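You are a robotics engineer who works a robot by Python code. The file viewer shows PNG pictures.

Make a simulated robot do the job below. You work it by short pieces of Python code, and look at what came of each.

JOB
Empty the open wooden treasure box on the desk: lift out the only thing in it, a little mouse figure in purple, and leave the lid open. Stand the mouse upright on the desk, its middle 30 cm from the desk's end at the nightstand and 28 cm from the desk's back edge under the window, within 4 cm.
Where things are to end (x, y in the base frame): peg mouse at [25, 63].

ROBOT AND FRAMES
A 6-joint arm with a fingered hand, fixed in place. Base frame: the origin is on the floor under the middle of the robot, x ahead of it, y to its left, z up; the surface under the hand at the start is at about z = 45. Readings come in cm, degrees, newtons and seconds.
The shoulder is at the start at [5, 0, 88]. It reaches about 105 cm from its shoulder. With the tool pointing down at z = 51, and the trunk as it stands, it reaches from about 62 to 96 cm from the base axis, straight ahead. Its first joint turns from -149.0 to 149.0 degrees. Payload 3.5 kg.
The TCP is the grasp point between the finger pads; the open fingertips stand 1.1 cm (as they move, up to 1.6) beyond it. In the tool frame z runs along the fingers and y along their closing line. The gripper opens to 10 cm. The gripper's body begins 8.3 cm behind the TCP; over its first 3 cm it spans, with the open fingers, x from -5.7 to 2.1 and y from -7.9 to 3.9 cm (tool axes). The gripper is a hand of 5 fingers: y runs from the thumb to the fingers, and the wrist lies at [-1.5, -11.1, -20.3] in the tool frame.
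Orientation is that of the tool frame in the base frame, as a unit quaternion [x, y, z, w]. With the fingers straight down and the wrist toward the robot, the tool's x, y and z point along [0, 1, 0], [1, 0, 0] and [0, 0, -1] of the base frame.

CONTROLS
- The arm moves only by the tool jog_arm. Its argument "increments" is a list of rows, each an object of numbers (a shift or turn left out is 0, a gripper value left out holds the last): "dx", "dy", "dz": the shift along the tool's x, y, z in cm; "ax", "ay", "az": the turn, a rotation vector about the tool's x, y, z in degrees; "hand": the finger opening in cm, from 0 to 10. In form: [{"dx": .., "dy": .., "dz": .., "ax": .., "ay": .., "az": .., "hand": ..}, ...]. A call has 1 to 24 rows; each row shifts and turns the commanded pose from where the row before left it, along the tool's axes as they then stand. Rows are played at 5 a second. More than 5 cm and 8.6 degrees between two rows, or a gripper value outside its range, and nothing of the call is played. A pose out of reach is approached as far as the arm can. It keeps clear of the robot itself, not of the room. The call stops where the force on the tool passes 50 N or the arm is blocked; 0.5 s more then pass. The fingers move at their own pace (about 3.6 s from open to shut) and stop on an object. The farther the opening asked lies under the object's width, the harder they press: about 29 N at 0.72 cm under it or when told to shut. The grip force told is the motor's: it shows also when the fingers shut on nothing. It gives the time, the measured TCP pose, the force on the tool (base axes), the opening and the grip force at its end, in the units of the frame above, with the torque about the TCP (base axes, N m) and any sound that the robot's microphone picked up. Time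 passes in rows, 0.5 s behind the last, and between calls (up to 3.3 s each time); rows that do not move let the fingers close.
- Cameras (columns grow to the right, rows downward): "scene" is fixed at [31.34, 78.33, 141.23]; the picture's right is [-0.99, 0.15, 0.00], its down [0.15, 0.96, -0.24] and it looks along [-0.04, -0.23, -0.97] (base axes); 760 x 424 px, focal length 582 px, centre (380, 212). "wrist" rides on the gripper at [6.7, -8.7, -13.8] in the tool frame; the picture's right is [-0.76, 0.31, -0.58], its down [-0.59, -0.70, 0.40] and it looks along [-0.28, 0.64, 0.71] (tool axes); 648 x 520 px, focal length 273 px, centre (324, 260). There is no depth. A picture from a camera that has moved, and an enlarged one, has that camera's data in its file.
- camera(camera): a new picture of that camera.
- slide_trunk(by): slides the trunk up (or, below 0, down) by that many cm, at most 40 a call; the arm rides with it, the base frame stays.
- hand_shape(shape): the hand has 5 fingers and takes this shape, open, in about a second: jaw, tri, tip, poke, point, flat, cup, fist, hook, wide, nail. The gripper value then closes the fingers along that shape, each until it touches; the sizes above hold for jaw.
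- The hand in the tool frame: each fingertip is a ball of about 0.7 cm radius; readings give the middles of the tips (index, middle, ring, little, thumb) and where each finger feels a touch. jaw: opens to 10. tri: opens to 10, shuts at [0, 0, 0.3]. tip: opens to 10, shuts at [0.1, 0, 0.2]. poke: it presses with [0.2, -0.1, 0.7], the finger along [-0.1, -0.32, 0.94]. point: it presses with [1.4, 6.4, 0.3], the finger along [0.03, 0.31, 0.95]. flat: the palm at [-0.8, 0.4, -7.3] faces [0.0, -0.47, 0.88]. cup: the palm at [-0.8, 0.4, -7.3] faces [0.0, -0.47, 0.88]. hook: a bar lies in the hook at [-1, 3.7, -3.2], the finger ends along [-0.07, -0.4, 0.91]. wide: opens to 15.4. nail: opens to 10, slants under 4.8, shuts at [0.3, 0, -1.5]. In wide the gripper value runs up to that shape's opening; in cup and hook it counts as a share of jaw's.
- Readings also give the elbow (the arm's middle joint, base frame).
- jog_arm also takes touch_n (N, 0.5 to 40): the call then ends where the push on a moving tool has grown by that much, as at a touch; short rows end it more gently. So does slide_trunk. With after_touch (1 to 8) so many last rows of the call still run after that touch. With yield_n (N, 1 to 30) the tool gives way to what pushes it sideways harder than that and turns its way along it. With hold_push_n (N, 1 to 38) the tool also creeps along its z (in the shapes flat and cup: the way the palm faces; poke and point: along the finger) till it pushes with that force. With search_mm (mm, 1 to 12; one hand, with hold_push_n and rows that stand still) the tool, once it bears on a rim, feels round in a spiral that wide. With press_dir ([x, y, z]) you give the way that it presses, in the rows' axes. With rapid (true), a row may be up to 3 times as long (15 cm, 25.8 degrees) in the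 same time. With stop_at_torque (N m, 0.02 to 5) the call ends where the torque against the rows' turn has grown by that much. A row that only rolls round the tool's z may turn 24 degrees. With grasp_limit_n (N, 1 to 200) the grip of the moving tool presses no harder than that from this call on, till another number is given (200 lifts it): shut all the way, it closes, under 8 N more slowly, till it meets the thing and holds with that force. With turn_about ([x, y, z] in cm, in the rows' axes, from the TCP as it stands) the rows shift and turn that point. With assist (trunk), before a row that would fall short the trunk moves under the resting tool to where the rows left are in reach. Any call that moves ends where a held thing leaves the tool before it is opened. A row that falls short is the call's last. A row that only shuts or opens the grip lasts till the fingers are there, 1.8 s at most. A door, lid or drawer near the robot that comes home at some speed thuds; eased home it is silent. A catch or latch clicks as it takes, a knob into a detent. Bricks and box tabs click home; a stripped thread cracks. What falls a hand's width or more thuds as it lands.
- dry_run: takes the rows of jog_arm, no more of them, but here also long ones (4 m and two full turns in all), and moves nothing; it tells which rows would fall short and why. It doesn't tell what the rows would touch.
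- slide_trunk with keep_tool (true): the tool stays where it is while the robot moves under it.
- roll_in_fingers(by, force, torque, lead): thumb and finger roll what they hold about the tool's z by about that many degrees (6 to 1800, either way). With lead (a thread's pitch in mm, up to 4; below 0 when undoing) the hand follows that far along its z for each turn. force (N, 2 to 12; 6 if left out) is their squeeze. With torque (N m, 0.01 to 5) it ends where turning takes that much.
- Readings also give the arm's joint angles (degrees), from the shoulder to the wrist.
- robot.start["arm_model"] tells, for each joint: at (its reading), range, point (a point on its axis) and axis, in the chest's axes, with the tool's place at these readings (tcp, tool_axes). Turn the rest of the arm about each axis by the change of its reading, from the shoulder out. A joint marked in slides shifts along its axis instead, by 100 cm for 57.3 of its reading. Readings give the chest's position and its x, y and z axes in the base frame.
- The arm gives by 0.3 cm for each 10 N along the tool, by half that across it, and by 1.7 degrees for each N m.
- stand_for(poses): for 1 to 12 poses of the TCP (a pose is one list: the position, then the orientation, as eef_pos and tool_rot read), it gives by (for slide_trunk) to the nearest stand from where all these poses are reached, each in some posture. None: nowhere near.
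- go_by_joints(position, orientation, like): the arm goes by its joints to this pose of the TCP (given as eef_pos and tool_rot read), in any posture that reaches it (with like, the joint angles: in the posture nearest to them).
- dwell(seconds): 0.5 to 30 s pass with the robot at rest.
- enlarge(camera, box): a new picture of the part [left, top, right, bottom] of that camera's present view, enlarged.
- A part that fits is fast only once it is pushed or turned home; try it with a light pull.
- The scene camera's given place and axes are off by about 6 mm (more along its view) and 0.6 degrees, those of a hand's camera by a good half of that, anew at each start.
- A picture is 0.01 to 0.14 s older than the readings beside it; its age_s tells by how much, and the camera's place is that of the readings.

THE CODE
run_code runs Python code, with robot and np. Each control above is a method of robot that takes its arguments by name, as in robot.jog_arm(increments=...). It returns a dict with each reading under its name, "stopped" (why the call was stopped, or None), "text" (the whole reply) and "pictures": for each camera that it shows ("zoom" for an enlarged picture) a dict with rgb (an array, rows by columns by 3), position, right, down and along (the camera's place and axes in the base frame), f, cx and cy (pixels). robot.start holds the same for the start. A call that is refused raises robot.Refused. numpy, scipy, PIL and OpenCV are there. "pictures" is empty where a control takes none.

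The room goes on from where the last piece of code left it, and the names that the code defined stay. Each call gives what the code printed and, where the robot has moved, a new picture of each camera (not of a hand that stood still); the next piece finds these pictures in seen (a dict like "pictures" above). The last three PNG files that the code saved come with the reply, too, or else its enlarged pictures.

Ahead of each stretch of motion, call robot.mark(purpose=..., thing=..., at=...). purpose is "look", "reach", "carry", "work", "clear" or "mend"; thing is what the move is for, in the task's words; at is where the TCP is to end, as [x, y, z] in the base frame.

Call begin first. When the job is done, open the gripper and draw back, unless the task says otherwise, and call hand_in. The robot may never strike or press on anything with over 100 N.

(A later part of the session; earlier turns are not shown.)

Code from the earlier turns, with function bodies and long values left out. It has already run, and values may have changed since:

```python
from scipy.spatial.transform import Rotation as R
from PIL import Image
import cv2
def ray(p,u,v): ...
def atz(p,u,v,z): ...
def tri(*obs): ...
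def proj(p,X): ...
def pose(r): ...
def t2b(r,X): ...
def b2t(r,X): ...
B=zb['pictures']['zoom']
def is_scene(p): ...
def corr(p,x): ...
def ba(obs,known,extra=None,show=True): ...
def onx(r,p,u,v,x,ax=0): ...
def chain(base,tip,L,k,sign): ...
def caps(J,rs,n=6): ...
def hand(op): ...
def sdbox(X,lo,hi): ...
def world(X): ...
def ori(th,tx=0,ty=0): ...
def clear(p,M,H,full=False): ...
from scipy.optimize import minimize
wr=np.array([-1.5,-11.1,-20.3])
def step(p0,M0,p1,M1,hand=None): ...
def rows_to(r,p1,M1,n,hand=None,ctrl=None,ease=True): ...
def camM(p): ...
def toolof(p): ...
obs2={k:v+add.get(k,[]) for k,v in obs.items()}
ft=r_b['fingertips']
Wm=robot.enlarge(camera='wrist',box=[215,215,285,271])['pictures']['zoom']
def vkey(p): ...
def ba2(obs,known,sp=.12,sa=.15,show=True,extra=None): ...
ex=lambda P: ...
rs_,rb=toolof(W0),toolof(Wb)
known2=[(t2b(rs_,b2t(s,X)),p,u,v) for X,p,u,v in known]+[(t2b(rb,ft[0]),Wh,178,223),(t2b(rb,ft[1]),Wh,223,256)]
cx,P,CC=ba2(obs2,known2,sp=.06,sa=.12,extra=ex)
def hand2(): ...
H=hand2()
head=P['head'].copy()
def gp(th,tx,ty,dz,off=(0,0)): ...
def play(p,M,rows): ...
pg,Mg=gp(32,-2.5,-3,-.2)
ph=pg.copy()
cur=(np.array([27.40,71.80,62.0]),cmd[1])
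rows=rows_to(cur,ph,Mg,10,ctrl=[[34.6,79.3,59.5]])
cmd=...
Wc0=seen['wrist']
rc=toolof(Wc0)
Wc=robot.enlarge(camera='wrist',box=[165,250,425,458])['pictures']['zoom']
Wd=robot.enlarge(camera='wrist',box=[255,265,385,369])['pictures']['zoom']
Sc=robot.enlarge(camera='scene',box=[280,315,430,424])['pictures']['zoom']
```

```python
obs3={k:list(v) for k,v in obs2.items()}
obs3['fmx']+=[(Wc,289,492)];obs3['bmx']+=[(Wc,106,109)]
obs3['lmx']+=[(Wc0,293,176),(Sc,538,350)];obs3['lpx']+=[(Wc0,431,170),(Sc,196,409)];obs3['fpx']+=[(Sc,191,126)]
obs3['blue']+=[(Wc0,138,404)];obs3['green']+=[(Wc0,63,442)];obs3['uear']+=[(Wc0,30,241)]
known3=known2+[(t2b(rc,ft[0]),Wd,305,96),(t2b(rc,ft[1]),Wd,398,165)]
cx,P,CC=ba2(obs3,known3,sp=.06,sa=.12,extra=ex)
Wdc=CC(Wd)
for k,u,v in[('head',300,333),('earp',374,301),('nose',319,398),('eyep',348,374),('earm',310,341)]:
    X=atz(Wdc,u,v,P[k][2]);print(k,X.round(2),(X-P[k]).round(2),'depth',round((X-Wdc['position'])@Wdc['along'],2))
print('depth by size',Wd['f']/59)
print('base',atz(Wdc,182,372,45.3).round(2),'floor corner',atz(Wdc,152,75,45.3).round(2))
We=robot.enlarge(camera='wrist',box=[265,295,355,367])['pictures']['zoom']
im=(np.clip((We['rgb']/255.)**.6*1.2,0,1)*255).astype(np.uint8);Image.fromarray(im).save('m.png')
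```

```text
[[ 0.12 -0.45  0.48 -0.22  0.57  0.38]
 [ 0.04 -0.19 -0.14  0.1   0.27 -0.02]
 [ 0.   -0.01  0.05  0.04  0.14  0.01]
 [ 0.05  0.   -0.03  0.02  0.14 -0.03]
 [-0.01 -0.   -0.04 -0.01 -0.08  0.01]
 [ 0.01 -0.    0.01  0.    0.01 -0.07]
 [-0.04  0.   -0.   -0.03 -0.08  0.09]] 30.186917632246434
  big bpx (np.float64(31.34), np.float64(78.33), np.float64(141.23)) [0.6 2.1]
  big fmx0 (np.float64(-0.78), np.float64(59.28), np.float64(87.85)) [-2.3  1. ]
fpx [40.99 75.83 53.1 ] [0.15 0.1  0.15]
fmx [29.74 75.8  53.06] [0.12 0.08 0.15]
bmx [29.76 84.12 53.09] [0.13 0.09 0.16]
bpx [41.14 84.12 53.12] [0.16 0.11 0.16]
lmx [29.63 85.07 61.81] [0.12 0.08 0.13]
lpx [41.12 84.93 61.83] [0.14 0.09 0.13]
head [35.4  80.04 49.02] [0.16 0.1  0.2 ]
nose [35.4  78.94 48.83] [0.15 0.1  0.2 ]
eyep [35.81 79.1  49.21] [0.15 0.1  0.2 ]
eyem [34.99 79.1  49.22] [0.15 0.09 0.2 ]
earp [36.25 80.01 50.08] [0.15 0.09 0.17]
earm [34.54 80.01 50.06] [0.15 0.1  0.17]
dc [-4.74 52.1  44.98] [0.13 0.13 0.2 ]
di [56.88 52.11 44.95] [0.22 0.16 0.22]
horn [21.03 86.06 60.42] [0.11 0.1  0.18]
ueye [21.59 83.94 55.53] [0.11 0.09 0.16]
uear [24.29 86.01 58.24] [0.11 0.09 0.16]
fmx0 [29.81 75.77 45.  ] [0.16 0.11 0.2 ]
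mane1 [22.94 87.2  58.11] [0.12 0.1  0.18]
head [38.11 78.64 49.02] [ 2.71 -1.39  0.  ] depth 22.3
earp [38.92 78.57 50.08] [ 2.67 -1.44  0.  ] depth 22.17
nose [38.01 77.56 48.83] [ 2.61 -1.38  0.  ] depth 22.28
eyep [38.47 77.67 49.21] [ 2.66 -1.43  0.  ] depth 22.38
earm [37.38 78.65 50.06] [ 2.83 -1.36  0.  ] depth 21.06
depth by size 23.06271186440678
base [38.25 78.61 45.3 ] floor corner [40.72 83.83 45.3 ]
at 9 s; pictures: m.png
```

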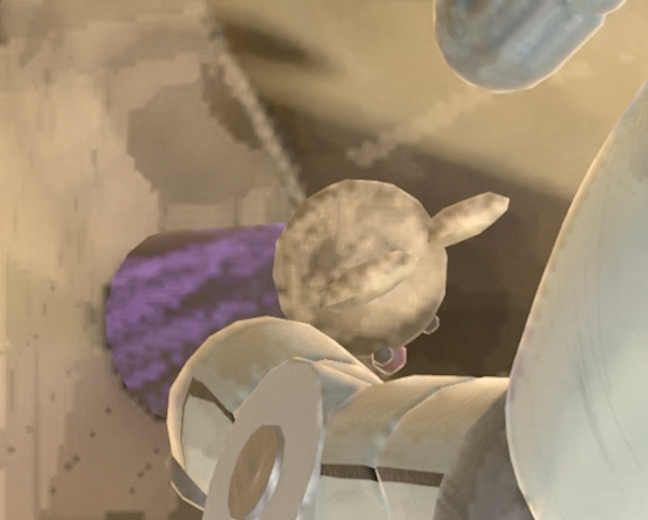

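```python
BX=dict(x0=29.72,x1=41.06,y0=75.8,y1=84.2,z=53.08,w=.33)
head=np.array([38.13,78.63,49.02])
def world(X):
    b=BX;x0,x1,y0,y1,z,w=[b[k] for k in('x0','x1','y0','y1','z','w')]
    o={'front':sdbox(X,[x0,y0-.0,44],[x1,y0+w,z]),'back':sdbox(X,[x0,y1-w,44],[x1,y1,z]),'-x':sdbox(X,[x0,y0,44],[x0+w,y1,z]),'+x':sdbox(X,[x1-w,y0,44],[x1,y1,z])}
    Y=X.copy();Y[:,1]-=(X[:,2]-z)*.085
    o['lid']=np.minimum(sdbox(Y,[x0,y1,z],[x1,y1+.6,z+8.7]),sdbox(Y,[(x0+x1)/2-1.9,y1,z],[(x0+x1)/2+1.9,y1+.9,z+10.8]))
    o['unicorn']=np.min([np.linalg.norm(X-c,axis=1)-q for c,q in[([22.2,87,54.5],4.0),([21.5,88,58],2.6),([20.5,85,53.3],2.6),([22.3,86.6,49],4.7)]],0)
    o['speaker']=sdbox(X,[42.5,82.5,44],[54,92,57])
    o['beads']=sdbox(X,[5,75,44],[29.7,83,49.5])
    o['desk']=X[:,2]-45.3
    o['wall']=91.5-X[:,1]
    return o
def pack(H):return np.vstack(list(H.values()))
def clr(p,M,Sx):
    w=world(p+Sx[:,:3]@M.T);return min((d-Sx[:,3]).min() for d in w.values())
def reach(p,M):
    w=p+M@wr;return np.hypot(w[0]-5,w[1])
Ht={k:v for k,v in H.items()};Ht['middle']=caps([(-.9,3.22,-7.8),(-1,2.1,-3.3),(-1,-.5,-2.9),(-1,-1.5,-3.8)],[1,.85,.72,.7])
import time
for nm,HH in(('tri',H),('tip',Ht)):
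    Sx=pack(HH);t0=time.time();print(nm)
    for th in range(-30,330,15):
        def f(t):
            p,M=gp(th,t[0],t[1],0);return -clr(p,M,Sx)+max(0,reach(p,M)-80.8)*.5
        g=sorted((f((a,b)),a,b) for a in range(-40,51,10) for b in range(-50,51,10))[:2]
        b=min((minimize(f,t[1:],method='Nelder-Mead',options=dict(initial_simplex=np.array(t[1:])+np.array([[0,0],[5,0],[0,5]]),xatol=.3,fatol=.005)) for t in g),key=lambda r:r.fun)
        p,M=gp(th,*b.x,0)
        if b.fun<.5:print(th,b.x.round(1),round(reach(p,M),1),'up in tool',M[2].round(2),clear(p,M,HH,True)[:4])
    print(time.time()-t0)
```

```text
tri
0 [ 14.5 -32.2] 74.2 up in tool [ 0.24  0.53 -0.82] [(-0.41, 'middle', '+x'), (-0.41, 'thumb', '-x'), (-0.39, 'ring', 'front'), (-0.12, 'cam', 'unicorn')]
30 [ -8.6 -31.7] 75.8 up in tool [-0.38  0.38 -0.84] [(-0.42, 'cam', 'unicorn'), (-0.42, 'middle', '+x'), (-0.42, 'ring', 'front'), (-0.26, 'thumb', '-x')]
45 [-18.9 -26.4] 78.1 up in tool [-0.53  0.09 -0.84] [(-0.47, 'middle', '+x'), (-0.47, 'thumb', 'front'), (-0.46, 'index', 'lid'), (-0.21, 'palm', 'lid')]
150 [ -0.9 -32.8] 80.8 up in tool [-0.26 -0.48 -0.84] [(-0.44, 'palm', 'lid'), (-0.44, 'thumb', 'front'), (-0.19, 'little', 'lid'), (0.04, 'thumb', '+x')]
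165 [  5.2 -37.2] 80.8 up in tool [-0.24 -0.56 -0.79] [(-0.05, 'index', '-x'), (-0.05, 'thumb', '+x'), (0.13, 'thumb', 'front'), (0.15, 'middle', '-x')]
1.8243129253387451
tip
0 [ 14.9 -13.4] 74.4 up in tool [ 0.26  0.23 -0.94] [(-0.31, 'middle', 'front'), (-0.31, 'ring', 'front'), (-0.28, 'index', '+x'), (0.34, 'thumb', 'front')]
15 [ -9.9 -12.6] 79.9 up in tool [-0.22  0.16 -0.96] [(-0.15, 'ring', 'front'), (-0.14, 'index', '+x'), (-0.06, 'cam', 'unicorn'), (0.18, 'little', 'front')]
30 [-16.4 -14.3] 79.9 up in tool [-0.36  0.07 -0.93] [(0.26, 'index', 'lid'), (0.26, 'ring', '+x'), (0.27, 'thumb', 'front'), (0.36, 'ring', 'front')]
45 [-18.2 -11.2] 79.5 up in tool [-0.35 -0.08 -0.93] [(-0.36, 'index', 'lid'), (-0.36, 'thumb', 'front'), (-0.33, 'ring', '+x'), (-0.11, 'palm', 'lid')]
150 [ -0.9 -32.8] 80.8 up in tool [-0.26 -0.48 -0.84] [(-0.44, 'palm', 'lid'), (-0.44, 'thumb', 'front'), (-0.19, 'little', 'lid'), (0.04, 'thumb', '+x')]
165 [  5.2 -37.2] 80.8 up in tool [-0.24 -0.56 -0.79] [(-0.05, 'index', '-x'), (-0.05, 'thumb', '+x'), (0.13, 'thumb', 'front'), (0.15, 'middle', '-x')]
1.8224313259124756
at 9 s; pictures: none, as the robot has not moved
```

```python
Ht['index']=np.vstack([caps([(1.1,2.83,-7.7),(.65,2.98,-3.2),(.4,2.52,-.85),(.25,2.24,.3)],[1.0,.82,.7,.7]),[[1.2,3.4,-3.2,.35],[.2,3.5,-3.2,.35]]])
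Sx=pack(Ht)
for dz in(0,-.4,-.9):
    def f(t):
        p,M=gp(*t,dz,(.1,0));return -clr(p,M,Sx)+max(0,reach(p,M)-80.4)*.5
    b=minimize(f,[30,-16,-14],method='Nelder-Mead',options=dict(initial_simplex=np.array([30,-16,-14])+np.vstack([np.zeros(3),4*np.eye(3)]),xatol=.1,fatol=.002))
    p,M=gp(*b.x,dz,(.1,0));print(dz,b.x.round(1),p.round(2),round(reach(p,M),1),M[2].round(2),clear(p,M,Ht,True))
Ho=dict(H)
Ho['iopen']=caps([(1.1,2.8,-7.6),(.9,4.2,-3.5),(.9,5.55,.1),(.9,2.3,.5)],[1,.9,.75,.75])
Ho['mopen']=caps([(-.9,3.2,-7.8),(-.9,5.4,-3.5),(-.9,5.75,.5),(-.9,0,.7)],[1,.9,.75,.75])
Ho['topen']=caps([(.3,-5,-5.2),(0,-6.13,-1.9),(0,-5.76,.28),(0,-2.4,.5)],[1.2,.95,.8,.8])
pg,Mg=gp(29,-16,-14,-.2,(.1,0))
cur=(np.array([35.45,80.1,53.4]),cmd[1])
for pu,Mu in[([36.0,79.0,56.0],ori(31,-8,-8)),([36.3,78.6,56.0],ori(30,-12,-11)),([36.6,78.4,56.0],Mg)]:
    pu=np.array(pu);print(pu,clear(pu,Mu,Ho,True)[:4])
    rows=rows_to(cur,pu,Mu,5);print([round(clear(p,M,H),2) for p,M in play(*cur,rows)])
    print(robot.dry_run(increments=rows+[step(pu,Mu,pg,Mg)])['text'])
```

```text
0 [ 32.5 -17.6 -13.9] [38.1  78.65 49.36] 80.0 [-0.38  0.04 -0.92] [(0.1, 'index', '+x'), (0.1, 'index', 'lid'), (0.1, 'thumb', 'front'), (0.16, 'ring', '+x'), (0.25, 'palm', 'lid'), (0.3, 'middle', '+x')]
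-0.4 [ 31.8 -16.9 -15.7] [38.09 78.65 48.96] 79.6 [-0.38  0.08 -0.92] [(0.1, 'index', '+x'), (0.1, 'thumb', 'front'), (0.11, 'ring', '+x'), (0.12, 'cam', 'unicorn'), (0.19, 'index', 'lid'), (0.28, 'ring', 'front')]
-0.9 [ 33.1 -16.5 -15.8] [38.09 78.64 48.46] 79.4 [-0.38  0.07 -0.92] [(0.02, 'cam', 'unicorn'), (0.02, 'little', 'front'), (0.02, 'ring', '+x'), (0.02, 'thumb', 'front'), (0.13, 'index', '+x'), (0.15, 'index', 'lid')]
[36. 79. 56.] [(0.97, 'mopen', 'speaker'), (1.08, 'iopen', 'lid'), (1.45, 'iopen', 'speaker'), (1.57, 'topen', 'front')]
[np.float64(0.89), np.float64(1.13), np.float64(1.4), np.float64(1.54), np.float64(1.62)]
every row is in reach
fingertips at the last pose, as now bent (base frame): [[39.7, 80.5, 48.7], [40.5, 79.1, 49.4], [36.7, 77.1, 53.8], [36.9, 76.6, 54.9], [36.0, 77.5, 48.8]]
[36.3 78.6 56. ] [(1.12, 'iopen', 'speaker'), (1.18, 'mopen', 'speaker'), (1.5, 'topen', 'front'), (1.52, 'index', 'lid')]
[np.float64(0.92), np.float64(1.2), np.float64(1.33), np.float64(1.45), np.float64(1.52)]
every row is in reach
fingertips at the last pose, as now bent (base frame): [[39.7, 80.5, 48.8], [40.5, 79.1, 49.4], [36.7, 77.1, 53.8], [36.9, 76.6, 54.9], [36.0, 77.5, 48.8]]
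[36.6 78.4 56. ] [(0.85, 'iopen', 'speaker'), (1.23, 'index', 'lid'), (1.27, 'iopen', 'lid'), (1.27, 'mopen', 'speaker')]
[np.float64(0.92), np.float64(1.09), np.float64(1.15), np.float64(1.2), np.float64(1.23)]
every row is in reach
fingertips at the last pose, as now bent (base frame): [[39.7, 80.6, 48.8], [40.5, 79.1, 49.4], [36.6, 77.1, 53.8], [36.9, 76.6, 54.9], [36.0, 77.5, 48.8]]
at 9 s; pictures: scene, wrist
```

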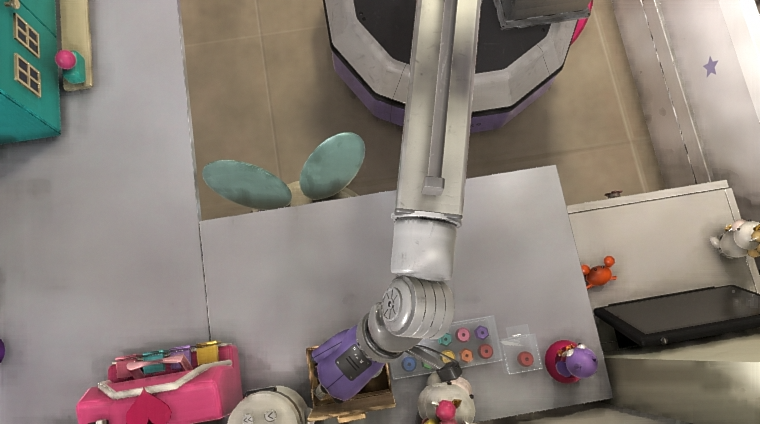

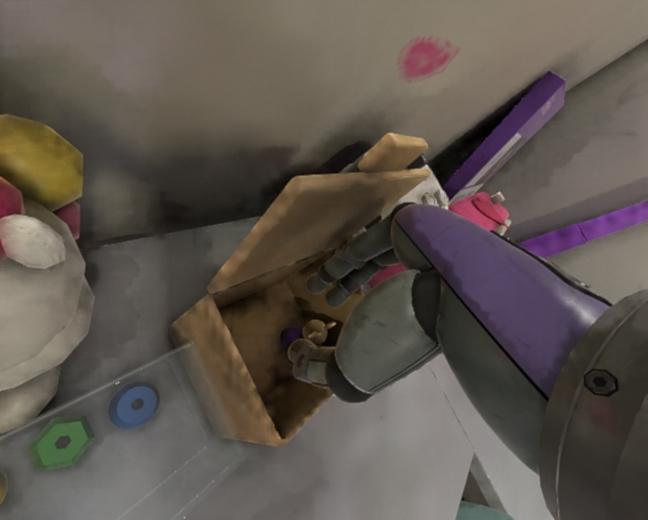

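```python
pg,Mg=gp(32,-16,-14.5,-.2,(.1,0))
pu=np.array([36.3,78.3,56.0]);print(clear(pu,Mg,Ho,True)[:3])
robot.mark(purpose='mend',thing='peg mouse',at=list(map(float,pu)))
r=robot.jog_arm(increments=rows_to(cur,pu,Mg,6));print(r['stopped'],r['eef_pos'],r['force'])
r=robot.hand_shape(shape='tip');print(r['stopped'],r['fingertips'],r['force'])
robot.mark(purpose='reach',thing='peg mouse',at=list(map(float,pg.round(1))))
pe=np.array([37.0,78.6,55.0]);print(clear(pe,Mg,Ho,True)[:3])
r=robot.jog_arm(increments=rows_to((pu,Mg),pe,Mg,11,hand=3.2));print(r['text']);r_d=r;cmd=(pe,Mg)
Wf=robot.enlarge(camera='wrist',box=[190,190,465,410])['pictures']['zoom']
Sf=robot.enlarge(camera='scene',box=[280,315,475,424])['pictures']['zoom']
rd=toolof(Wf);print(rd)
```

```text
[(1.24, 'index', 'lid'), (1.27, 'iopen', 'lid'), (1.27, 'iopen', 'speaker')]
None [36.2, 78.34, 56.13] [0.8, 0.7, 0.6]
None [[0.09, 5.46, -0.01], [-0.87, -1.1, -2.9], [-2.34, -1.67, -4.08], [-3.23, -1.55, -4.91], [0.02, -5.68, 0.43]] [0.0, -0.2, -0.6]
[(0.49, 'topen', 'front'), (0.52, 'iopen', 'speaker'), (0.63, 'mopen', 'speaker')]
t: 15.3
eef_pos: [36.98, 78.6, 55.08]
tool_rot: [0.477, 0.859, -0.059, 0.175]
force: [0.4, 0.2, -0.1]
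wrist_torque: [-0.02, -0.01, 0.03]
opening: 2.84
finger_force: 0.1
shape: tip
fingertips: [[0.03, 2.3, 0.37], [-0.89, -1.17, -3.23], [-2.28, -1.71, -4.06], [-3.45, -1.55, -4.88], [-0.02, -2.32, 0.26]]
joint angles: [-76.6, 87.1, 0.0, 17.8, -43.5, -72.2, 45.8]
elbow: [21.29, 67.2, 74.29]
joints allow a turn about the tool's z of: [10.0, -80.0]
trunk travel left (down, up): [-27.5, 43.5]
chest position: [0.05, 0.23, 77.98]
chest axes: [[1.0, 0.0, -0.0002], [0.0, 1.0, -0.003], [0.0002, 0.003, 1.0]]
{'eef_pos': array([36.93684093, 78.57961375, 54.89120568]), 'tool_rot': array([ 0.47799485,  0.85863407, -0.06089899,  0.17481355])}
at 15 s; pictures: scene, wrist, 069_zoom.png, 070_zoom.png
```

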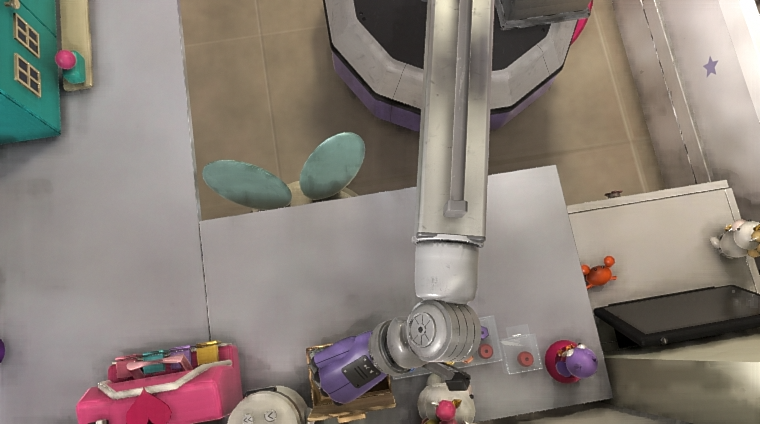

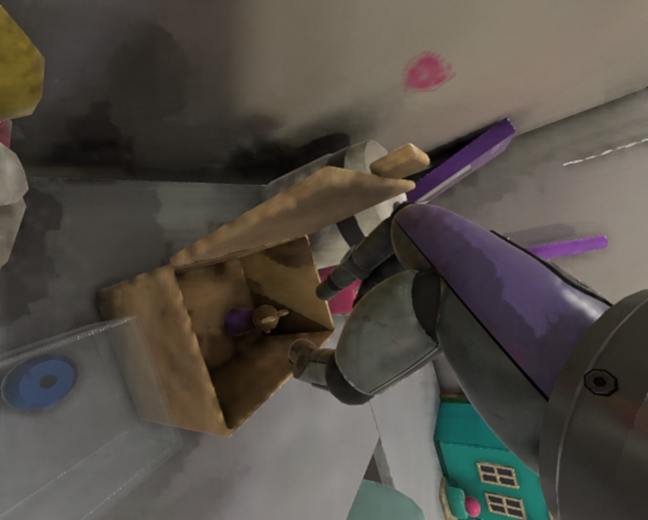

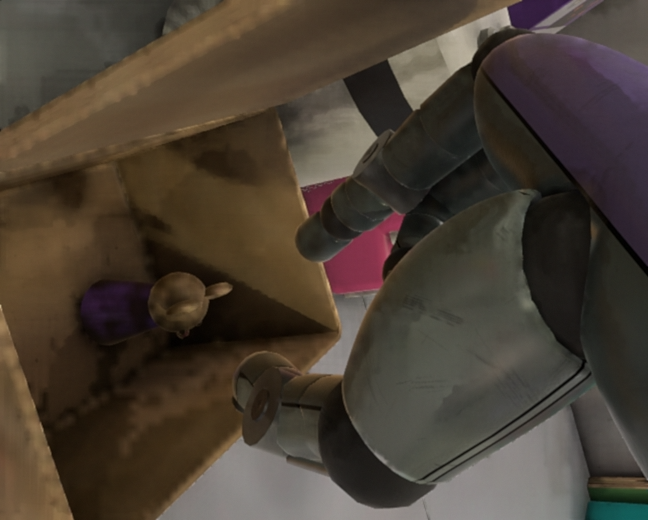

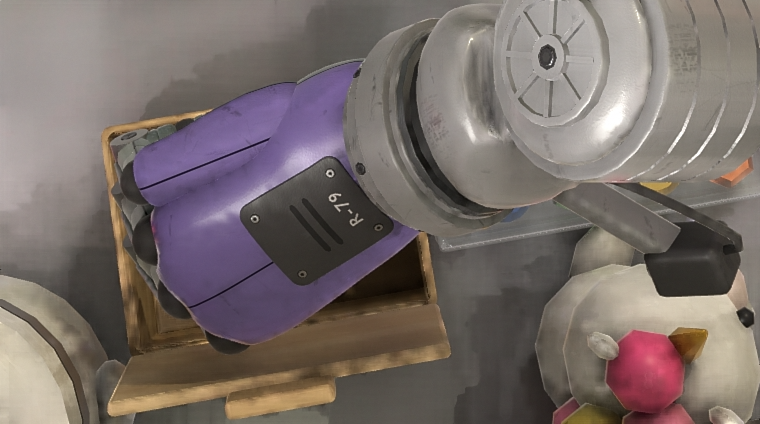

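```python
Wf0=seen['wrist']
Wg=robot.enlarge(camera='wrist',box=[210,270,350,382])['pictures']['zoom']
Sg=robot.enlarge(camera='scene',box=[290,338,395,412])['pictures']['zoom']
Su=robot.enlarge(camera='scene',box=[400,355,510,424])['pictures']['zoom']
Wfc=corr(Wf,cx);Sfc=corr(Sf,cx)
for k,u,v in[('head',178,301),('earp',219,290),('fpx',341,334),('bpx',277,109)]:
    print(k,atz(Wfc,u,v,P[k][2]).round(2),P[k].round(2))
print('tip',proj(Wfc,t2b(rd,r_d['fingertips'][0])),proj(Wfc,t2b(rd,r_d['fingertips'][4])))
print('idx PIP side',onx(rd,Wfc,371,154,1.35),'DIP',onx(rd,Wfc,341,215,.2))
print('thumb IP side',onx(rd,Wfc,261,404,.85),'mcp',onx(rd,Wfc,382,441,0.3))
def overlay(p,rr,H,name,gam=.7):
    im=(np.clip((p['rgb']/255.)**gam,0,1)*255).astype(np.uint8).copy();pc=corr(p,cx)
    cols=dict(index=(255,0,0),middle=(0,255,0),ring=(0,128,255),little=(255,255,0),thumb=(255,0,255),palm=(255,255,255),cam=(0,255,255))
    for k,v in H.items():
        for q in v[::1 if k=='cam' else 5]:
            X=t2b(rr,q[:3]);d=(X-pc['position'])@pc['along']
            if d>3:cv2.circle(im,tuple(int(a) for a in proj(pc,X)),int(q[3]*p['f']/d),cols[k],1)
    Image.fromarray(im).save(name)
overlay(Sg,rd,{k:Ht[k] for k in('index','middle','ring','little')},'o1.png')
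overlay(Su,rd,{k:Ht[k] for k in('cam',)},'o2.png',1)
overlay(Wg,rd,{},'o3.png')
```

```text
head [38.12 78.62 49.02] [35.4  80.04 49.02]
earp [39.02 78.53 50.08] [36.25 80.01 50.08]
fpx [40.82 75.88 53.1 ] [40.99 75.83 53.1 ]
bpx [41.01 83.8  53.12] [41.14 84.12 53.12]
tip [321.41535073 236.26165049] [270.55305694 378.04633821]
idx PIP side (array([ 1.35,  2.45, -3.4 ]), np.float64(16.29)) DIP (array([ 0.2 ,  2.52, -0.7 ]), np.float64(18.58))
thumb IP side (array([ 0.85, -3.74, -1.57]), np.float64(14.63)) mcp (array([ 0.3 , -4.65, -5.23]), np.float64(11.63))
at 15 s; pictures: o1.png, o2.png, o3.png
```

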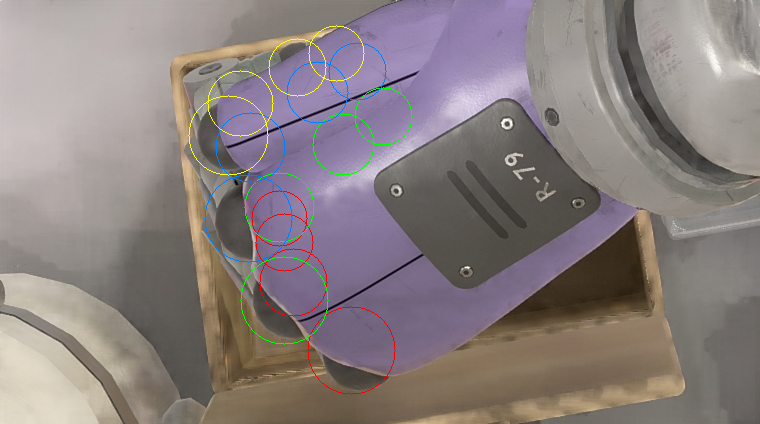

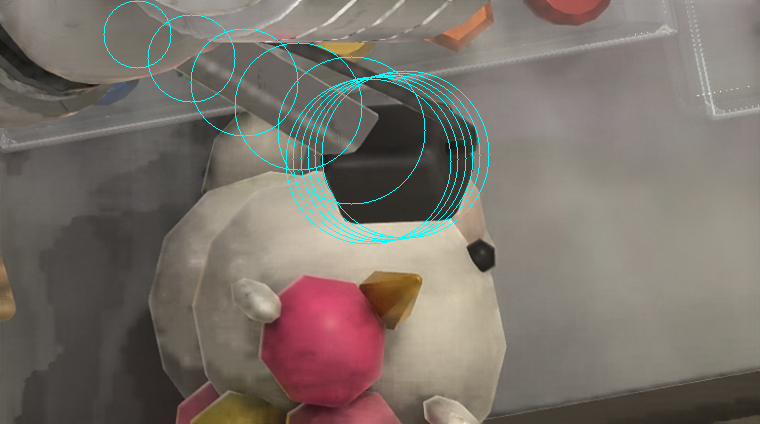

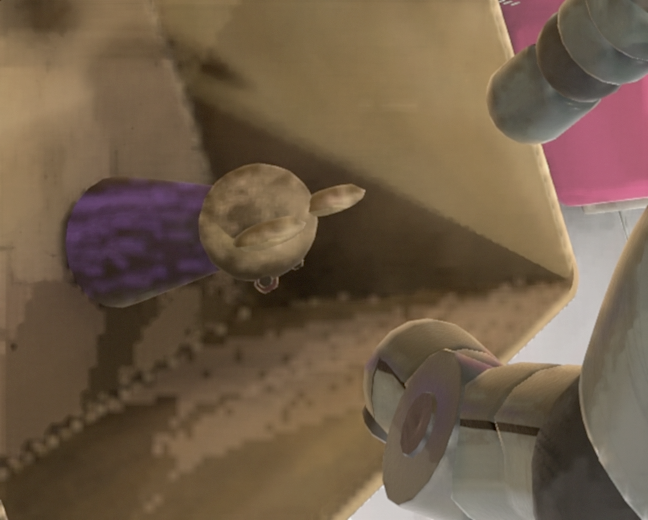

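```python
Sk=robot.enlarge(camera='scene',box=[295,340,365,405])['pictures']['zoom']
im=cv2.resize((np.clip((Sk['rgb'][:,180:560]/255.)**.7,0,1)*255).astype(np.uint8),None,fx=2,fy=2,interpolation=cv2.INTER_CUBIC)
Image.fromarray(im).save('k.png')
Sk2=dict(Sk,rgb=im,f=Sk['f']*2,cx=(Sk['cx']-180)*2,cy=Sk['cy']*2)
Wk=robot.enlarge(camera='wrist',box=[305,200,445,312])['pictures']['zoom'];overlay(Wk,rd,{},'k2.png',.5)
Bc=corr(B,cx)
print('open hand, ring PIP',[onx(rs_,Bc,222,140,z,2)[0] for z in(-3.5,-4)],'little PIP side',[onx(rs_,Bc,266,80,z,2)[0] for z in(-4.5,-5,-5.5)])
```

```text
open hand, ring PIP [array([-3.43,  4.52, -3.5 ]), array([-3.21,  4.66, -4.  ])] little PIP side [array([-4.31,  3.47, -4.5 ]), array([-4.08,  3.63, -5.  ]), array([-3.84,  3.79, -5.5 ])]
at 15 s; pictures: k.png, k2.png
```

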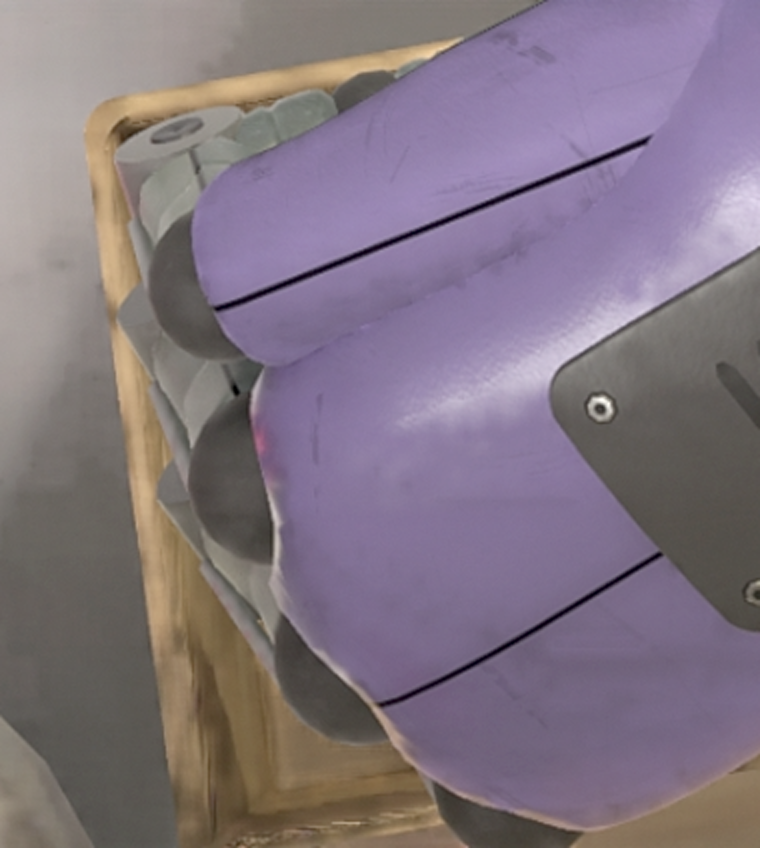

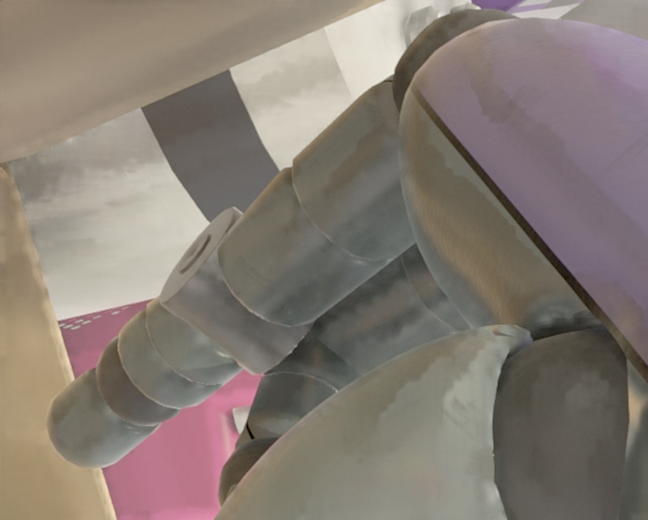

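```python
Kc=corr(Sk2,cx)
print('box corner',atz(Kc,84,103,53.1).round(2))
for nm,u,v,z in[('little PIP side',177,132,-4.4),('little DIP',372,112,-3.9),('ring corner',117,318,-3.45),('mid corner',157,497,-3.1),('idx corner',200,567,-3.3),('little MCP',222,283,-8.1),('ring MCP',275,478,-7.9),('mid MCP',362,655,-7.8),('idx MCP',520,780,-7.7)]:
    X=onx(rd,Kc,u,v,z,2)[0];print(nm,X,t2b(rd,X).round(2))
def disc(c,r,w,e=.25):
    return np.array([[c[0]+sx*(w-e),c[1]+(r-e)*np.cos(a),c[2]+(r-e)*np.sin(a),e] for sx in(-1,1) for a in np.arange(0,6.28,.52)])
H3=dict(Ht)
H3['index']=np.vstack([caps([(1.1,2.83,-7.7),(.52,2.7,-3.25),(.2,2.52,-.8),(.03,2.3,.37)],[1.0,.82,.7,.7]),disc((.52,2.7,-3.25),.8,.8)])
def mk(lp,rp,mp_):
    H3['middle']=np.vstack([caps([(-.9,3.22,-7.8),mp_,(-.9,-.2,-2.3),(-.89,-1.17,-3.23)],[1,.85,.72,.7]),disc(mp_,.83,.83)])
    H3['ring']=np.vstack([caps([(-2.95,2.65,-7.9),rp,(-2.4,-.65,-3.05),(-2.28,-1.71,-4.06)],[1,.83,.7,.7]),disc(rp,.8,.8)])
    H3['little']=np.vstack([caps([(-4.76,1.8,-8.1),lp,(-3.75,-.55,-3.95),(-3.45,-1.55,-4.88)],[.88,.74,.62,.62]),disc(lp,.72,.72)])
lp=onx(rd,Kc,177,132,-4.4,2)[0]+[.72,0,0];rp=onx(rd,Kc,117,318,-3.45,2)[0]+[.8,-.8,0];mp_=onx(rd,Kc,157,497,-3.1,2)[0]+[.83,-.83,0]
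print(lp,rp,mp_);mk(lp,rp,mp_)
H3['thumb']=caps([(1.1,-2.9,-9.2),(.8,-3.5,-7.1),(.3,-4.62,-5.15),(0.05,-3.74,-1.55),(0,-2.32,.26)],[1.3,1.6,1.18,.9,.78])
H3['cam']=caps([(7,-9.4,-14.5),(7.2,-10,-15),(2,-7.5,-13.5)],[1.35,1.35,.7])
Sx=pack(H3)
for dz in(0.2,-.2):
  for th in range(10,50,5):
    def f(t):
        p,M=gp(th,*t,dz);return -clr(p,M,Sx)+max(0,reach(p,M)-80.8)*.5
    b=min((minimize(f,t0,method='Nelder-Mead',options=dict(initial_simplex=np.array(t0)+np.vstack([np.zeros(2),4*np.eye(2)]),xatol=.1,fatol=.002)) for t0 in([-16,-14],[-10,-30],[-5,-40])),key=lambda r:r.fun)
    p,M=gp(th,*b.x,dz);print(dz,th,b.x.round(1),round(reach(p,M),1),M[2].round(2),clear(p,M,H3,True)[:5])
```

```text
box corner [41.11 75.79 53.1 ]
little PIP side [-5.03  1.22 -4.4 ] [39.32 76.41 60.87]
little DIP [-3.64 -0.39 -3.9 ] [37.42 76.52 59.8 ]
ring corner [-3.67  2.91 -3.45] [40.32 78.14 59.6 ]
mid corner [-1.82  3.8  -3.1 ] [40.26 80.   58.67]
idx corner [-1.01  3.92 -3.3 ] [39.93 80.77 58.57]
little MCP [-4.72  1.78 -8.1 ] [38.75 77.96 64.24]
ring MCP [-2.8   2.61 -7.9 ] [38.57 79.89 63.42]
mid MCP [-0.8   3.09 -7.8 ] [38.04 81.71 62.64]
idx MCP [ 1.32  2.73 -7.7 ] [36.74 83.19 61.76]
[-4.31  1.22 -4.4 ] [-2.87  2.11 -3.45] [-0.99  2.97 -3.1 ]
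0.2 10 [ -6.7 -16.4] 79.3 [-0.16  0.26 -0.95] [(-0.29, 'index', '+x'), (-0.28, 'ring', 'front'), (-0.26, 'cam', 'unicorn'), (-0.16, 'middle', '+x'), (0.19, 'little', 'front')]
0.2 15 [ -7.9 -17.9] 78.8 [-0.21  0.26 -0.94] [(-0.23, 'cam', 'unicorn'), (-0.23, 'index', '+x'), (-0.23, 'ring', 'front'), (-0.1, 'middle', '+x'), (0.25, 'little', 'front')]
0.2 20 [ -9.3 -19.7] 78.3 [-0.26  0.26 -0.93] [(-0.16, 'cam', 'unicorn'), (-0.16, 'index', '+x'), (-0.16, 'ring', 'front'), (-0.02, 'middle', '+x'), (0.35, 'little', 'front')]
0.2 25 [-10.5 -21.5] 77.8 [-0.31  0.25 -0.91] [(-0.08, 'index', '+x'), (-0.08, 'ring', 'front'), (-0.06, 'cam', 'unicorn'), (0.08, 'middle', '+x'), (0.31, 'thumb', 'front')]
0.2 30 [-12.  -24.8] 77.4 [-0.38  0.26 -0.89] [(0.04, 'cam', 'unicorn'), (0.04, 'index', '+x'), (0.04, 'ring', 'front'), (0.05, 'thumb', 'front'), (0.31, 'middle', '+x')]
0.2 35 [-17.5 -21.6] 79.0 [-0.45  0.13 -0.88] [(-0.03, 'index', 'lid'), (-0.03, 'middle', '+x'), (-0.03, 'thumb', 'front'), (0.07, 'index', '+x'), (0.15, 'palm', 'lid')]
0.2 40 [-18.  -18.3] 79.0 [-0.43  0.04 -0.9 ] [(-0.22, 'index', 'lid'), (-0.22, 'middle', '+x'), (-0.22, 'thumb', 'front'), (-0.0, 'palm', 'lid'), (0.16, 'index', '+x')]
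0.2 45 [-18.4 -11.5] 79.6 [-0.36 -0.08 -0.93] [(-0.37, 'index', 'lid'), (-0.37, 'middle', '+x'), (-0.37, 'thumb', 'front'), (-0.32, 'ring', '+x'), (-0.12, 'palm', 'lid')]
-0.2 10 [ -6.8 -15.7] 79.4 [-0.16  0.24 -0.96] [(-0.35, 'middle', '+x'), (-0.35, 'ring', 'front'), (-0.34, 'cam', 'unicorn'), (-0.29, 'index', '+x'), (-0.09, 'little', 'front')]
-0.2 15 [ -7.6 -17.7] 78.7 [-0.2   0.26 -0.94] [(-0.27, 'cam', 'unicorn'), (-0.27, 'middle', '+x'), (-0.27, 'ring', 'front'), (-0.23, 'index', '+x'), (-0.09, 'little', 'front')]
-0.2 20 [ -9.1 -18.8] 78.3 [-0.25  0.25 -0.93] [(-0.24, 'middle', '+x'), (-0.24, 'ring', 'front'), (-0.23, 'cam', 'unicorn'), (-0.17, 'index', '+x'), (-0.04, 'little', 'front')]
-0.2 25 [-10.7 -20.1] 78.0 [-0.31  0.23 -0.92] [(-0.16, 'ring', 'front'), (-0.15, 'cam', 'unicorn'), (-0.15, 'middle', '+x'), (-0.09, 'index', '+x'), (0.1, 'little', 'front')]
-0.2 30 [-12.7 -22.1] 77.9 [-0.37  0.22 -0.9 ] [(-0.01, 'cam', 'unicorn'), (-0.01, 'middle', '+x'), (-0.01, 'ring', 'front'), (0.0, 'index', '+x'), (0.08, 'thumb', 'front')]
-0.2 35 [-17.3 -21.6] 78.9 [-0.45  0.13 -0.89] [(-0.04, 'index', 'lid'), (-0.04, 'thumb', 'front'), (-0.03, 'middle', '+x'), (0.03, 'cam', 'unicorn'), (0.07, 'index', '+x')]
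-0.2 40 [-17.8 -18.2] 79.0 [-0.43  0.04 -0.9 ] [(-0.23, 'index', 'lid'), (-0.23, 'middle', '+x'), (-0.23, 'thumb', 'front'), (-0.14, 'ring', '+x'), (-0.0, 'palm', 'lid')]
-0.2 45 [-18.4 -16.2] 79.0 [-0.41 -0.03 -0.91] [(-0.41, 'index', 'lid'), (-0.41, 'ring', '+x'), (-0.41, 'thumb', 'front'), (-0.27, 'middle', '+x'), (-0.16, 'palm', 'lid')]
at 15 s; pictures: none, as the robot has not moved
```

```python
Suc=corr(Su,cx);print('uni head',atz(Suc,350,325,54.4).round(1),156/Su['f']*84)
_w=world
def world(X):
    o=_w(X)
    o['unicorn']=np.min([np.linalg.norm(X-c,axis=1)-q for c,q in[([22.2,87.3,54.4],3.9),([22.94,87.2,58.1],1.6),([24.3,86,58.4],.9),([21.1,86.15,59.5],.9),([20.5,85.3,53.3],2.4),([22.6,87.5,49],4.6)]],0)
    return o
mouse=np.array([[0,0,0,1.0],[0,-1.1,-.2,.18]]+[[sx*(.85+.36*np.cos(a)),0,1.05+.36*np.sin(a),.17] for sx in(-1,1) for a in np.arange(0,6.28,.6)]+[[0,0,-z,.75+.42*(z-1)/2.7] for z in(1.4,2,2.6)])
def mclear(p,M,H):
    o=[]
    for k in('index','middle','thumb','ring'):
        X=p+H[k][:,:3]@M.T;d=np.linalg.norm(X[:,None]-(head+mouse[:,:3]),axis=2)-H[k][:,3,None]-mouse[:,3]
        o.append((k,round(float(d[:,0].min()),2),round(float(d[:,1:].min()),2)))
    return o
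H3['cam']=caps([(7,-9.4,-14.5),(7.2,-10,-15),(2,-7.5,-13.5)],[1.6,1.6,.7]);Sx=pack(H3)
for dz,off in[(0,(0,0)),(0,(0,.15)),(-.2,(0,.15)),(-.2,(-.15,.15))]:
    def f(t):
        p,M=gp(*t,dz,off);return -clr(p,M,Sx)+max(0,reach(p,M)-80.4)*.5
    b=min((minimize(f,t0,method='Nelder-Mead',options=dict(initial_simplex=np.array(t0)+np.vstack([np.zeros(3),3*np.eye(3)]),xatol=.1,fatol=.002)) for t0 in([32,-16,-18],[30,-12,-24])),key=lambda r:r.fun)
    p,M=gp(*b.x,dz,off);print(dz,off,b.x.round(1),p.round(2),round(reach(p,M),1),M[2].round(2),clear(p,M,H3,True),mclear(p,M,H3))
for t in[(32,-16,-18),(32,-15.5,-20),(32,-15,-22)]:
    p,M=gp(*t,-.1,(0,.12));print(t,M[2].round(2),clear(p,M,H3,True),mclear(p,M,H3))
    for h in(.5,1,1.5,2,2.5,3,4,5,6):
        def g(d):
            q=p+[d[0],d[1],h];return -min(clr(q,M,Sx),min(min(a[1:]) for a in mclear(q,M,H3))-.1)
        b=minimize(g,[0,0],method='Nelder-Mead',options=dict(initial_simplex=[[0,0],[-.3,0],[0,.3]],xatol=.01));print('  ',h,b.x.round(2),round(-b.fun,2),end=';')
    print()
```

```text
uni head [21.9 87.3 54.4] 3.6611533303531516
0 (0, 0) [ 31.1 -13.7 -23.9] [38.   78.71 49.31] 77.9 [-0.4   0.22 -0.89] [(0.04, 'cam', 'unicorn'), (0.04, 'index', '+x'), (0.04, 'thumb', 'front'), (0.13, 'ring', 'front'), (0.15, 'middle', '+x'), (0.52, 'little', 'front')] [('index', 0.6, 0.64), ('middle', 1.07, 0.38), ('thumb', 0.54, 0.87), ('ring', 2.5, 1.99)]
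0 (0, 0.15) [ 29.5 -13.8 -21.5] [37.89 78.63 49.29] 78.2 [-0.38  0.2  -0.9 ] [(0.07, 'cam', 'unicorn'), (0.07, 'middle', '+x'), (0.07, 'thumb', 'front'), (0.08, 'ring', 'front'), (0.11, 'index', '+x'), (0.47, 'little', 'front')] [('index', 0.45, 0.52), ('middle', 1.08, 0.4), ('thumb', 0.69, 1.03), ('ring', 2.52, 2.02)]
-0.2 (0, 0.15) [ 30.1 -14.1 -21.2] [37.89 78.63 49.09] 78.3 [-0.39  0.19 -0.9 ] [(0.04, 'middle', '+x'), (0.04, 'ring', 'front'), (0.04, 'thumb', 'front'), (0.05, 'cam', 'unicorn'), (0.12, 'index', '+x'), (0.3, 'little', 'front')] [('index', 0.43, 0.6), ('middle', 0.89, 0.21), ('thumb', 0.73, 0.97), ('ring', 2.34, 1.86)]
-0.2 (-0.15, 0.15) [ 30.9 -13.8 -21.2] [37.82 78.75 49.03] 78.2 [-0.38  0.19 -0.9 ] [(0.11, 'middle', '+x'), (0.11, 'thumb', 'front'), (0.12, 'cam', 'unicorn'), (0.12, 'ring', 'front'), (0.2, 'index', '+x'), (0.26, 'little', 'front')] [('index', 0.44, 0.71), ('middle', 0.85, 0.13), ('thumb', 0.74, 0.95), ('ring', 2.26, 1.75)]
(32, -16, -18) [-0.39  0.11 -0.91] [(-0.21, 'middle', '+x'), (0.04, 'thumb', 'front'), (0.09, 'index', '+x'), (0.17, 'ring', '+x'), (0.29, 'ring', 'front'), (0.3, 'index', 'lid')] [('index', 0.47, 0.68), ('middle', 0.98, 0.34), ('thumb', 0.67, 1.01), ('ring', 2.42, 1.95)]
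   0.5 [-0.41  0.15] 0.19;   1 [-0.15  0.17] 0.21;   1.5 [-0.15  0.19] 0.23;   2 [-0.25  0.21] 0.26;   2.5 [-0.21  0.24] 0.28;   3 [-0.24  0.26] 0.3;   4 [-0.46  0.18] 0.46;   5 [-0.09  0.09] 0.64;   6 [ 2.47 -0.25] 1.09;
(32, -15.5, -20) [-0.4   0.15 -0.9 ] [(-0.06, 'middle', '+x'), (0.01, 'thumb', 'front'), (0.11, 'index', '+x'), (0.23, 'ring', 'front'), (0.32, 'cam', 'unicorn'), (0.33, 'ring', '+x')] [('index', 0.47, 0.66), ('middle', 0.98, 0.32), ('thumb', 0.68, 1.03), ('ring', 2.42, 1.93)]
   0.5 [-0.19  0.2 ] 0.21;   1 [-0.18  0.22] 0.23;   1.5 [-0.22  0.24] 0.25;   2 [-0.33  0.26] 0.27;   2.5 [-0.25  0.28] 0.29;   3 [-0.22  0.31] 0.31;   4 [-0.84  0.24] 0.46;   5 [-0.08  0.14] 0.65;   6 [-0.24 -0.18] 1.06;
(32, -15, -22) [-0.41  0.18 -0.89] [(-0.02, 'thumb', 'front'), (0.08, 'middle', '+x'), (0.13, 'index', '+x'), (0.15, 'cam', 'unicorn'), (0.17, 'ring', 'front'), (0.43, 'index', 'lid')] [('index', 0.47, 0.63), ('middle', 0.98, 0.3), ('thumb', 0.68, 0.99), ('ring', 2.42, 1.92)]
   0.5 [-0.22  0.25] 0.22;   1 [-0.29  0.27] 0.24;   1.5 [-0.19  0.29] 0.27;   2 [-0.24  0.31] 0.29;   2.5 [-0.23  0.33] 0.31;   3 [-0.32  0.35] 0.33;   4 [-0.57  0.3 ] 0.47;   5 [-0.03  0.2 ] 0.66;   6 [-0.05 -0.09] 1.03;
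at 15 s; pictures: none, as the robot has not moved
```

```python
pg,Mg=gp(31,-14.5,-20.5,-.1,(-.1,.12));print(pg,clear(pg,Mg,H3,True),mclear(pg,Mg,H3))
cur=(np.array([36.95,78.58,54.92]),cmd[1])
pm=pg+[-.2,.17,2.6]
rows=rows_to(cur,pm,Mg,6,ease=False)+rows_to((pm,Mg),pg,Mg,7,ctrl=[pg+[-.12,.15,.6]],ease=False)
for p,M in play(*cur,rows):print(p.round(2),clear(p,M,H3,True)[:2],min(min(a[1:]) for a in mclear(p,M,H3)))
d=robot.dry_run(increments=rows)['text'];print(d)
if d.startswith('every'):
    robot.mark(purpose='reach',thing='peg mouse',at=list(map(float,pg.round(1))))
    r=robot.jog_arm(increments=rows,touch_n=3);print(r['text']);r_e=r;cmd=(pg,Mg)
    Wn=robot.enlarge(camera='wrist',box=[250,255,390,367])['pictures']['zoom'];re_=toolof(Wn);print(re_)
    Sn=robot.enlarge(camera='scene',box=[280,315,475,424])['pictures']['zoom']
    overlay(Wn,re_,{},'n1.png',.55);overlay(Sn,re_,{},'n2.png',.9)
```

```text
[37.87209669 78.72714737 49.15947499] [(0.01, 'middle', '+x'), (0.11, 'thumb', 'front'), (0.14, 'index', '+x'), (0.18, 'cam', 'unicorn'), (0.2, 'ring', 'front'), (0.4, 'ring', '+x')] [('index', 0.47, 0.68), ('middle', 0.95, 0.26), ('thumb', 0.68, 0.98), ('ring', 2.37, 1.86)]
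[37.07 78.63 54.39] [(0.69, 'thumb', 'front'), (0.8, 'index', 'lid')] 3.12
[37.19 78.69 53.87] [(0.5, 'thumb', 'front'), (0.74, 'index', 'lid')] 2.68
[37.31 78.74 53.34] [(0.41, 'thumb', 'front'), (0.68, 'index', 'lid')] 2.24
[37.43 78.79 52.81] [(0.31, 'thumb', 'front'), (0.58, 'index', '+x')] 1.74
[37.55 78.84 52.29] [(0.23, 'thumb', 'front'), (0.46, 'index', '+x')] 1.25
[37.67 78.9  51.76] [(0.28, 'thumb', 'front'), (0.34, 'index', '+x')] 0.81
[37.7  78.89 51.22] [(0.27, 'thumb', 'front'), (0.32, 'index', '+x')] 0.61
[37.72 78.88 50.73] [(0.26, 'thumb', 'front'), (0.29, 'index', '+x')] 0.53
[37.75 78.86 50.3 ] [(0.24, 'thumb', 'front'), (0.27, 'index', '+x')] 0.56
[37.78 78.83 49.93] [(0.21, 'thumb', 'front'), (0.24, 'index', '+x')] 0.58
[37.81 78.8  49.62] [(0.18, 'middle', '+x'), (0.18, 'thumb', 'front')] 0.55
[37.84 78.77 49.36] [(0.05, 'middle', '+x'), (0.15, 'thumb', 'front')] 0.46
[37.87 78.73 49.16] [(0.01, 'middle', '+x'), (0.11, 'thumb', 'front')] 0.26
every row is in reach
fingertips at the last pose, as now bent (base frame): [[39.9, 80.0, 49.4], [36.2, 78.3, 52.4], [36.1, 77.1, 53.7], [36.4, 76.4, 54.8], [36.0, 77.5, 48.7]]
t: 18.4
eef_pos: [37.76, 79.0, 49.31]
tool_rot: [0.482, 0.849, -0.023, 0.214]
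force: [0.2, 0.1, 0.1]
wrist_torque: [-0.02, -0.01, -0.02]
opening: 2.84
finger_force: 0.0
shape: tip
fingertips: [[0.03, 2.3, 0.37], [-0.89, -1.17, -3.23], [-2.28, -1.71, -4.06], [-3.45, -1.55, -4.88], [-0.02, -2.32, 0.26]]
joint angles: [-77.2, 81.8, 0.0, 17.9, -51.7, -67.6, 53.1]
elbow: [20.31, 66.68, 68.1]
joints allow a turn about the tool's z of: [10.0, -80.0]
trunk travel left (down, up): [-27.5, 43.5]
chest position: [0.05, 0.23, 77.98]
chest axes: [[1.0, 0.0, -0.0002], [0.0, 1.0, -0.003], [0.0002, 0.003, 1.0]]
{'eef_pos': array([37.92276552, 78.72335705, 49.24487378]), 'tool_rot': array([ 0.48362997,  0.84794953, -0.02330567,  0.21573248])}
at 18 s; pictures: scene, wrist, n1.png, n2.png
```

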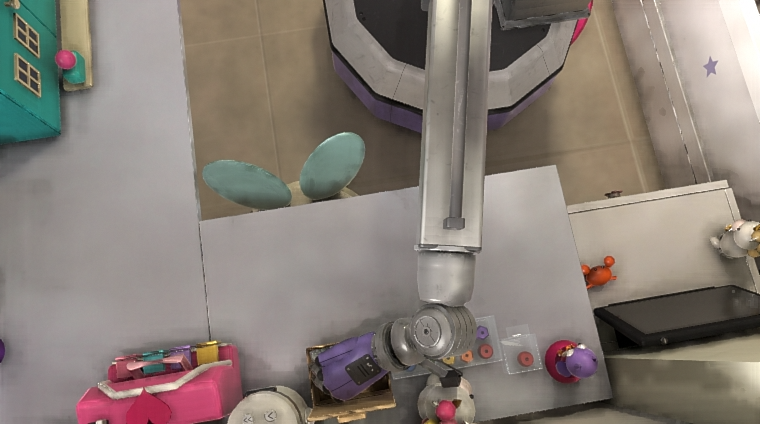

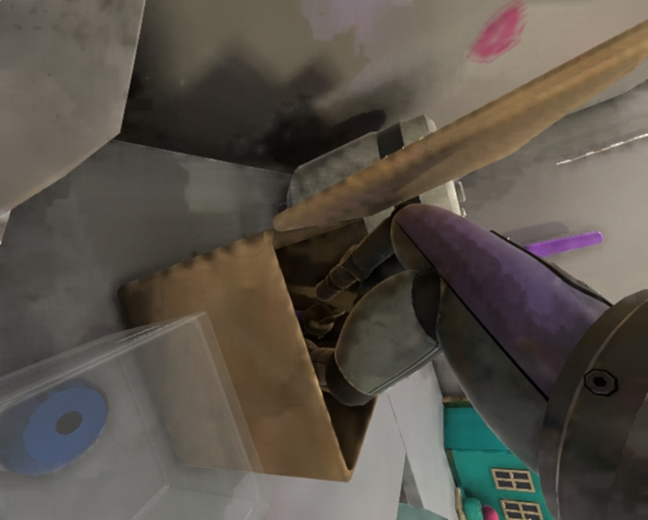

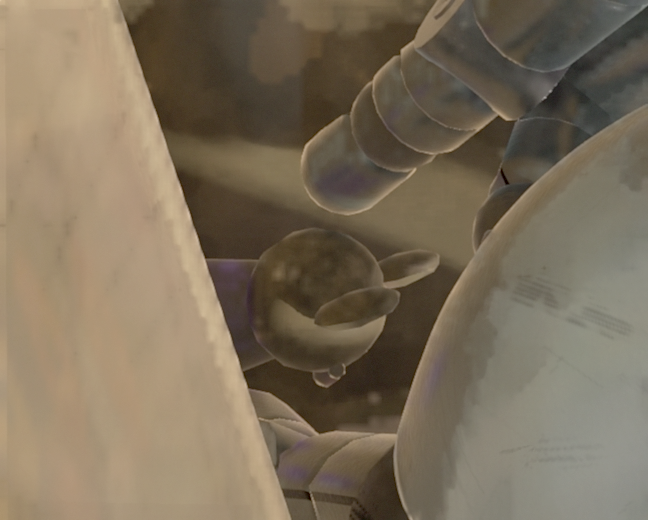

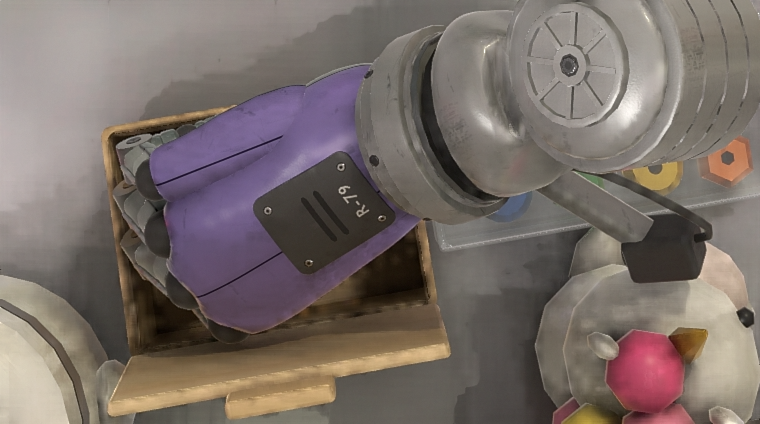

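```python
Wnc=corr(Wn,cx)
X,e=tri((Wnc,319,299),(corr(Wg,cx),258,222),(corr(Wd,cx),300,333));print(X,e,b2t(re_,X).round(2))
X=atz(Wnc,319,299,49.02);print(X.round(2),b2t(re_,X).round(2))
print('tip px',proj(Wnc,t2b(re_,r_e['fingertips'][0])).round(),proj(Wnc,t2b(re_,r_e['fingertips'][4])).round(),proj(Wnc,t2b(re_,[0,0,.3])).round())
for p,rad in[(Wm,80),(Wd,59),(Wg,59),(Wn,69.5)]:
    hh=P['head'] if p is Wm else X
    print(rad/p['f']*((hh-corr(p,cx)['position'])@p['along']))
print(atz(Wnc,410,268,50.08).round(2),atz(Wnc,357,306,50.08).round(2))
```

```text
[38.15 78.55 49.02] [0.1, 0.03, 0.08] [-0.15  0.06  0.32]
[38.12 78.45 49.02] [-0.22 -0.02  0.34]
tip px [354. 162.] [254. 441.] [309. 289.]
1.0030413404983805
0.96720715916596
1.0054687375930418
0.9758403331509381
[39.03 78.37 50.08] [37.16 78.56 50.08]
at 18 s; pictures: none, as the robot has not moved
```

```python
robot.mark(purpose='reach',thing='peg mouse',at=list(map(float,pg.round(1))))
r=robot.jog_arm(increments=[{'hand':0},{'hand':0}],grasp_limit_n=6);print(r['text']);r_f=r
Wo=robot.enlarge(camera='wrist',box=[250,255,390,367])['pictures']['zoom'];rf=toolof(Wo);print(rf)
overlay(Wo,rf,{},'n1.png',.55)
```

```text
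t: 20.4
eef_pos: [37.75, 79.0, 49.32]
tool_rot: [0.482, 0.849, -0.023, 0.214]
force: [0.2, 0.1, -0.6]
mean force: [-0.14, -0.12, 0.03]
wrist_torque: [0.02, 0.02, 0.0]
opening: 1.53
finger_force: 6.6
shape: tip
fingertips: [[0.08, 1.38, 0.31], [-0.97, -1.59, -4.25], [-2.24, -1.94, -4.86], [-3.08, -1.74, -5.81], [-0.01, -1.5, 0.17]]
touch: [[-0.12, 0.98, 0.26], -, -, -, [-0.08, -0.96, 0.26]]
joint angles: [-77.2, 81.8, 0.0, 17.9, -51.6, -67.6, 53.1]
elbow: [20.31, 66.68, 68.1]
joints allow a turn about the tool's z of: [10.0, -80.0]
trunk travel left (down, up): [-27.5, 43.5]
chest position: [0.05, 0.23, 77.98]
chest axes: [[1.0, 0.0, -0.0002], [0.0, 1.0, -0.003], [0.0002, 0.003, 1.0]]
{'eef_pos': array([37.91034056, 78.7256403 , 49.24942827]), 'tool_rot': array([ 0.48368224,  0.8479721 , -0.0232278 ,  0.21553485])}
at 20 s; pictures: scene, wrist, n1.png
```

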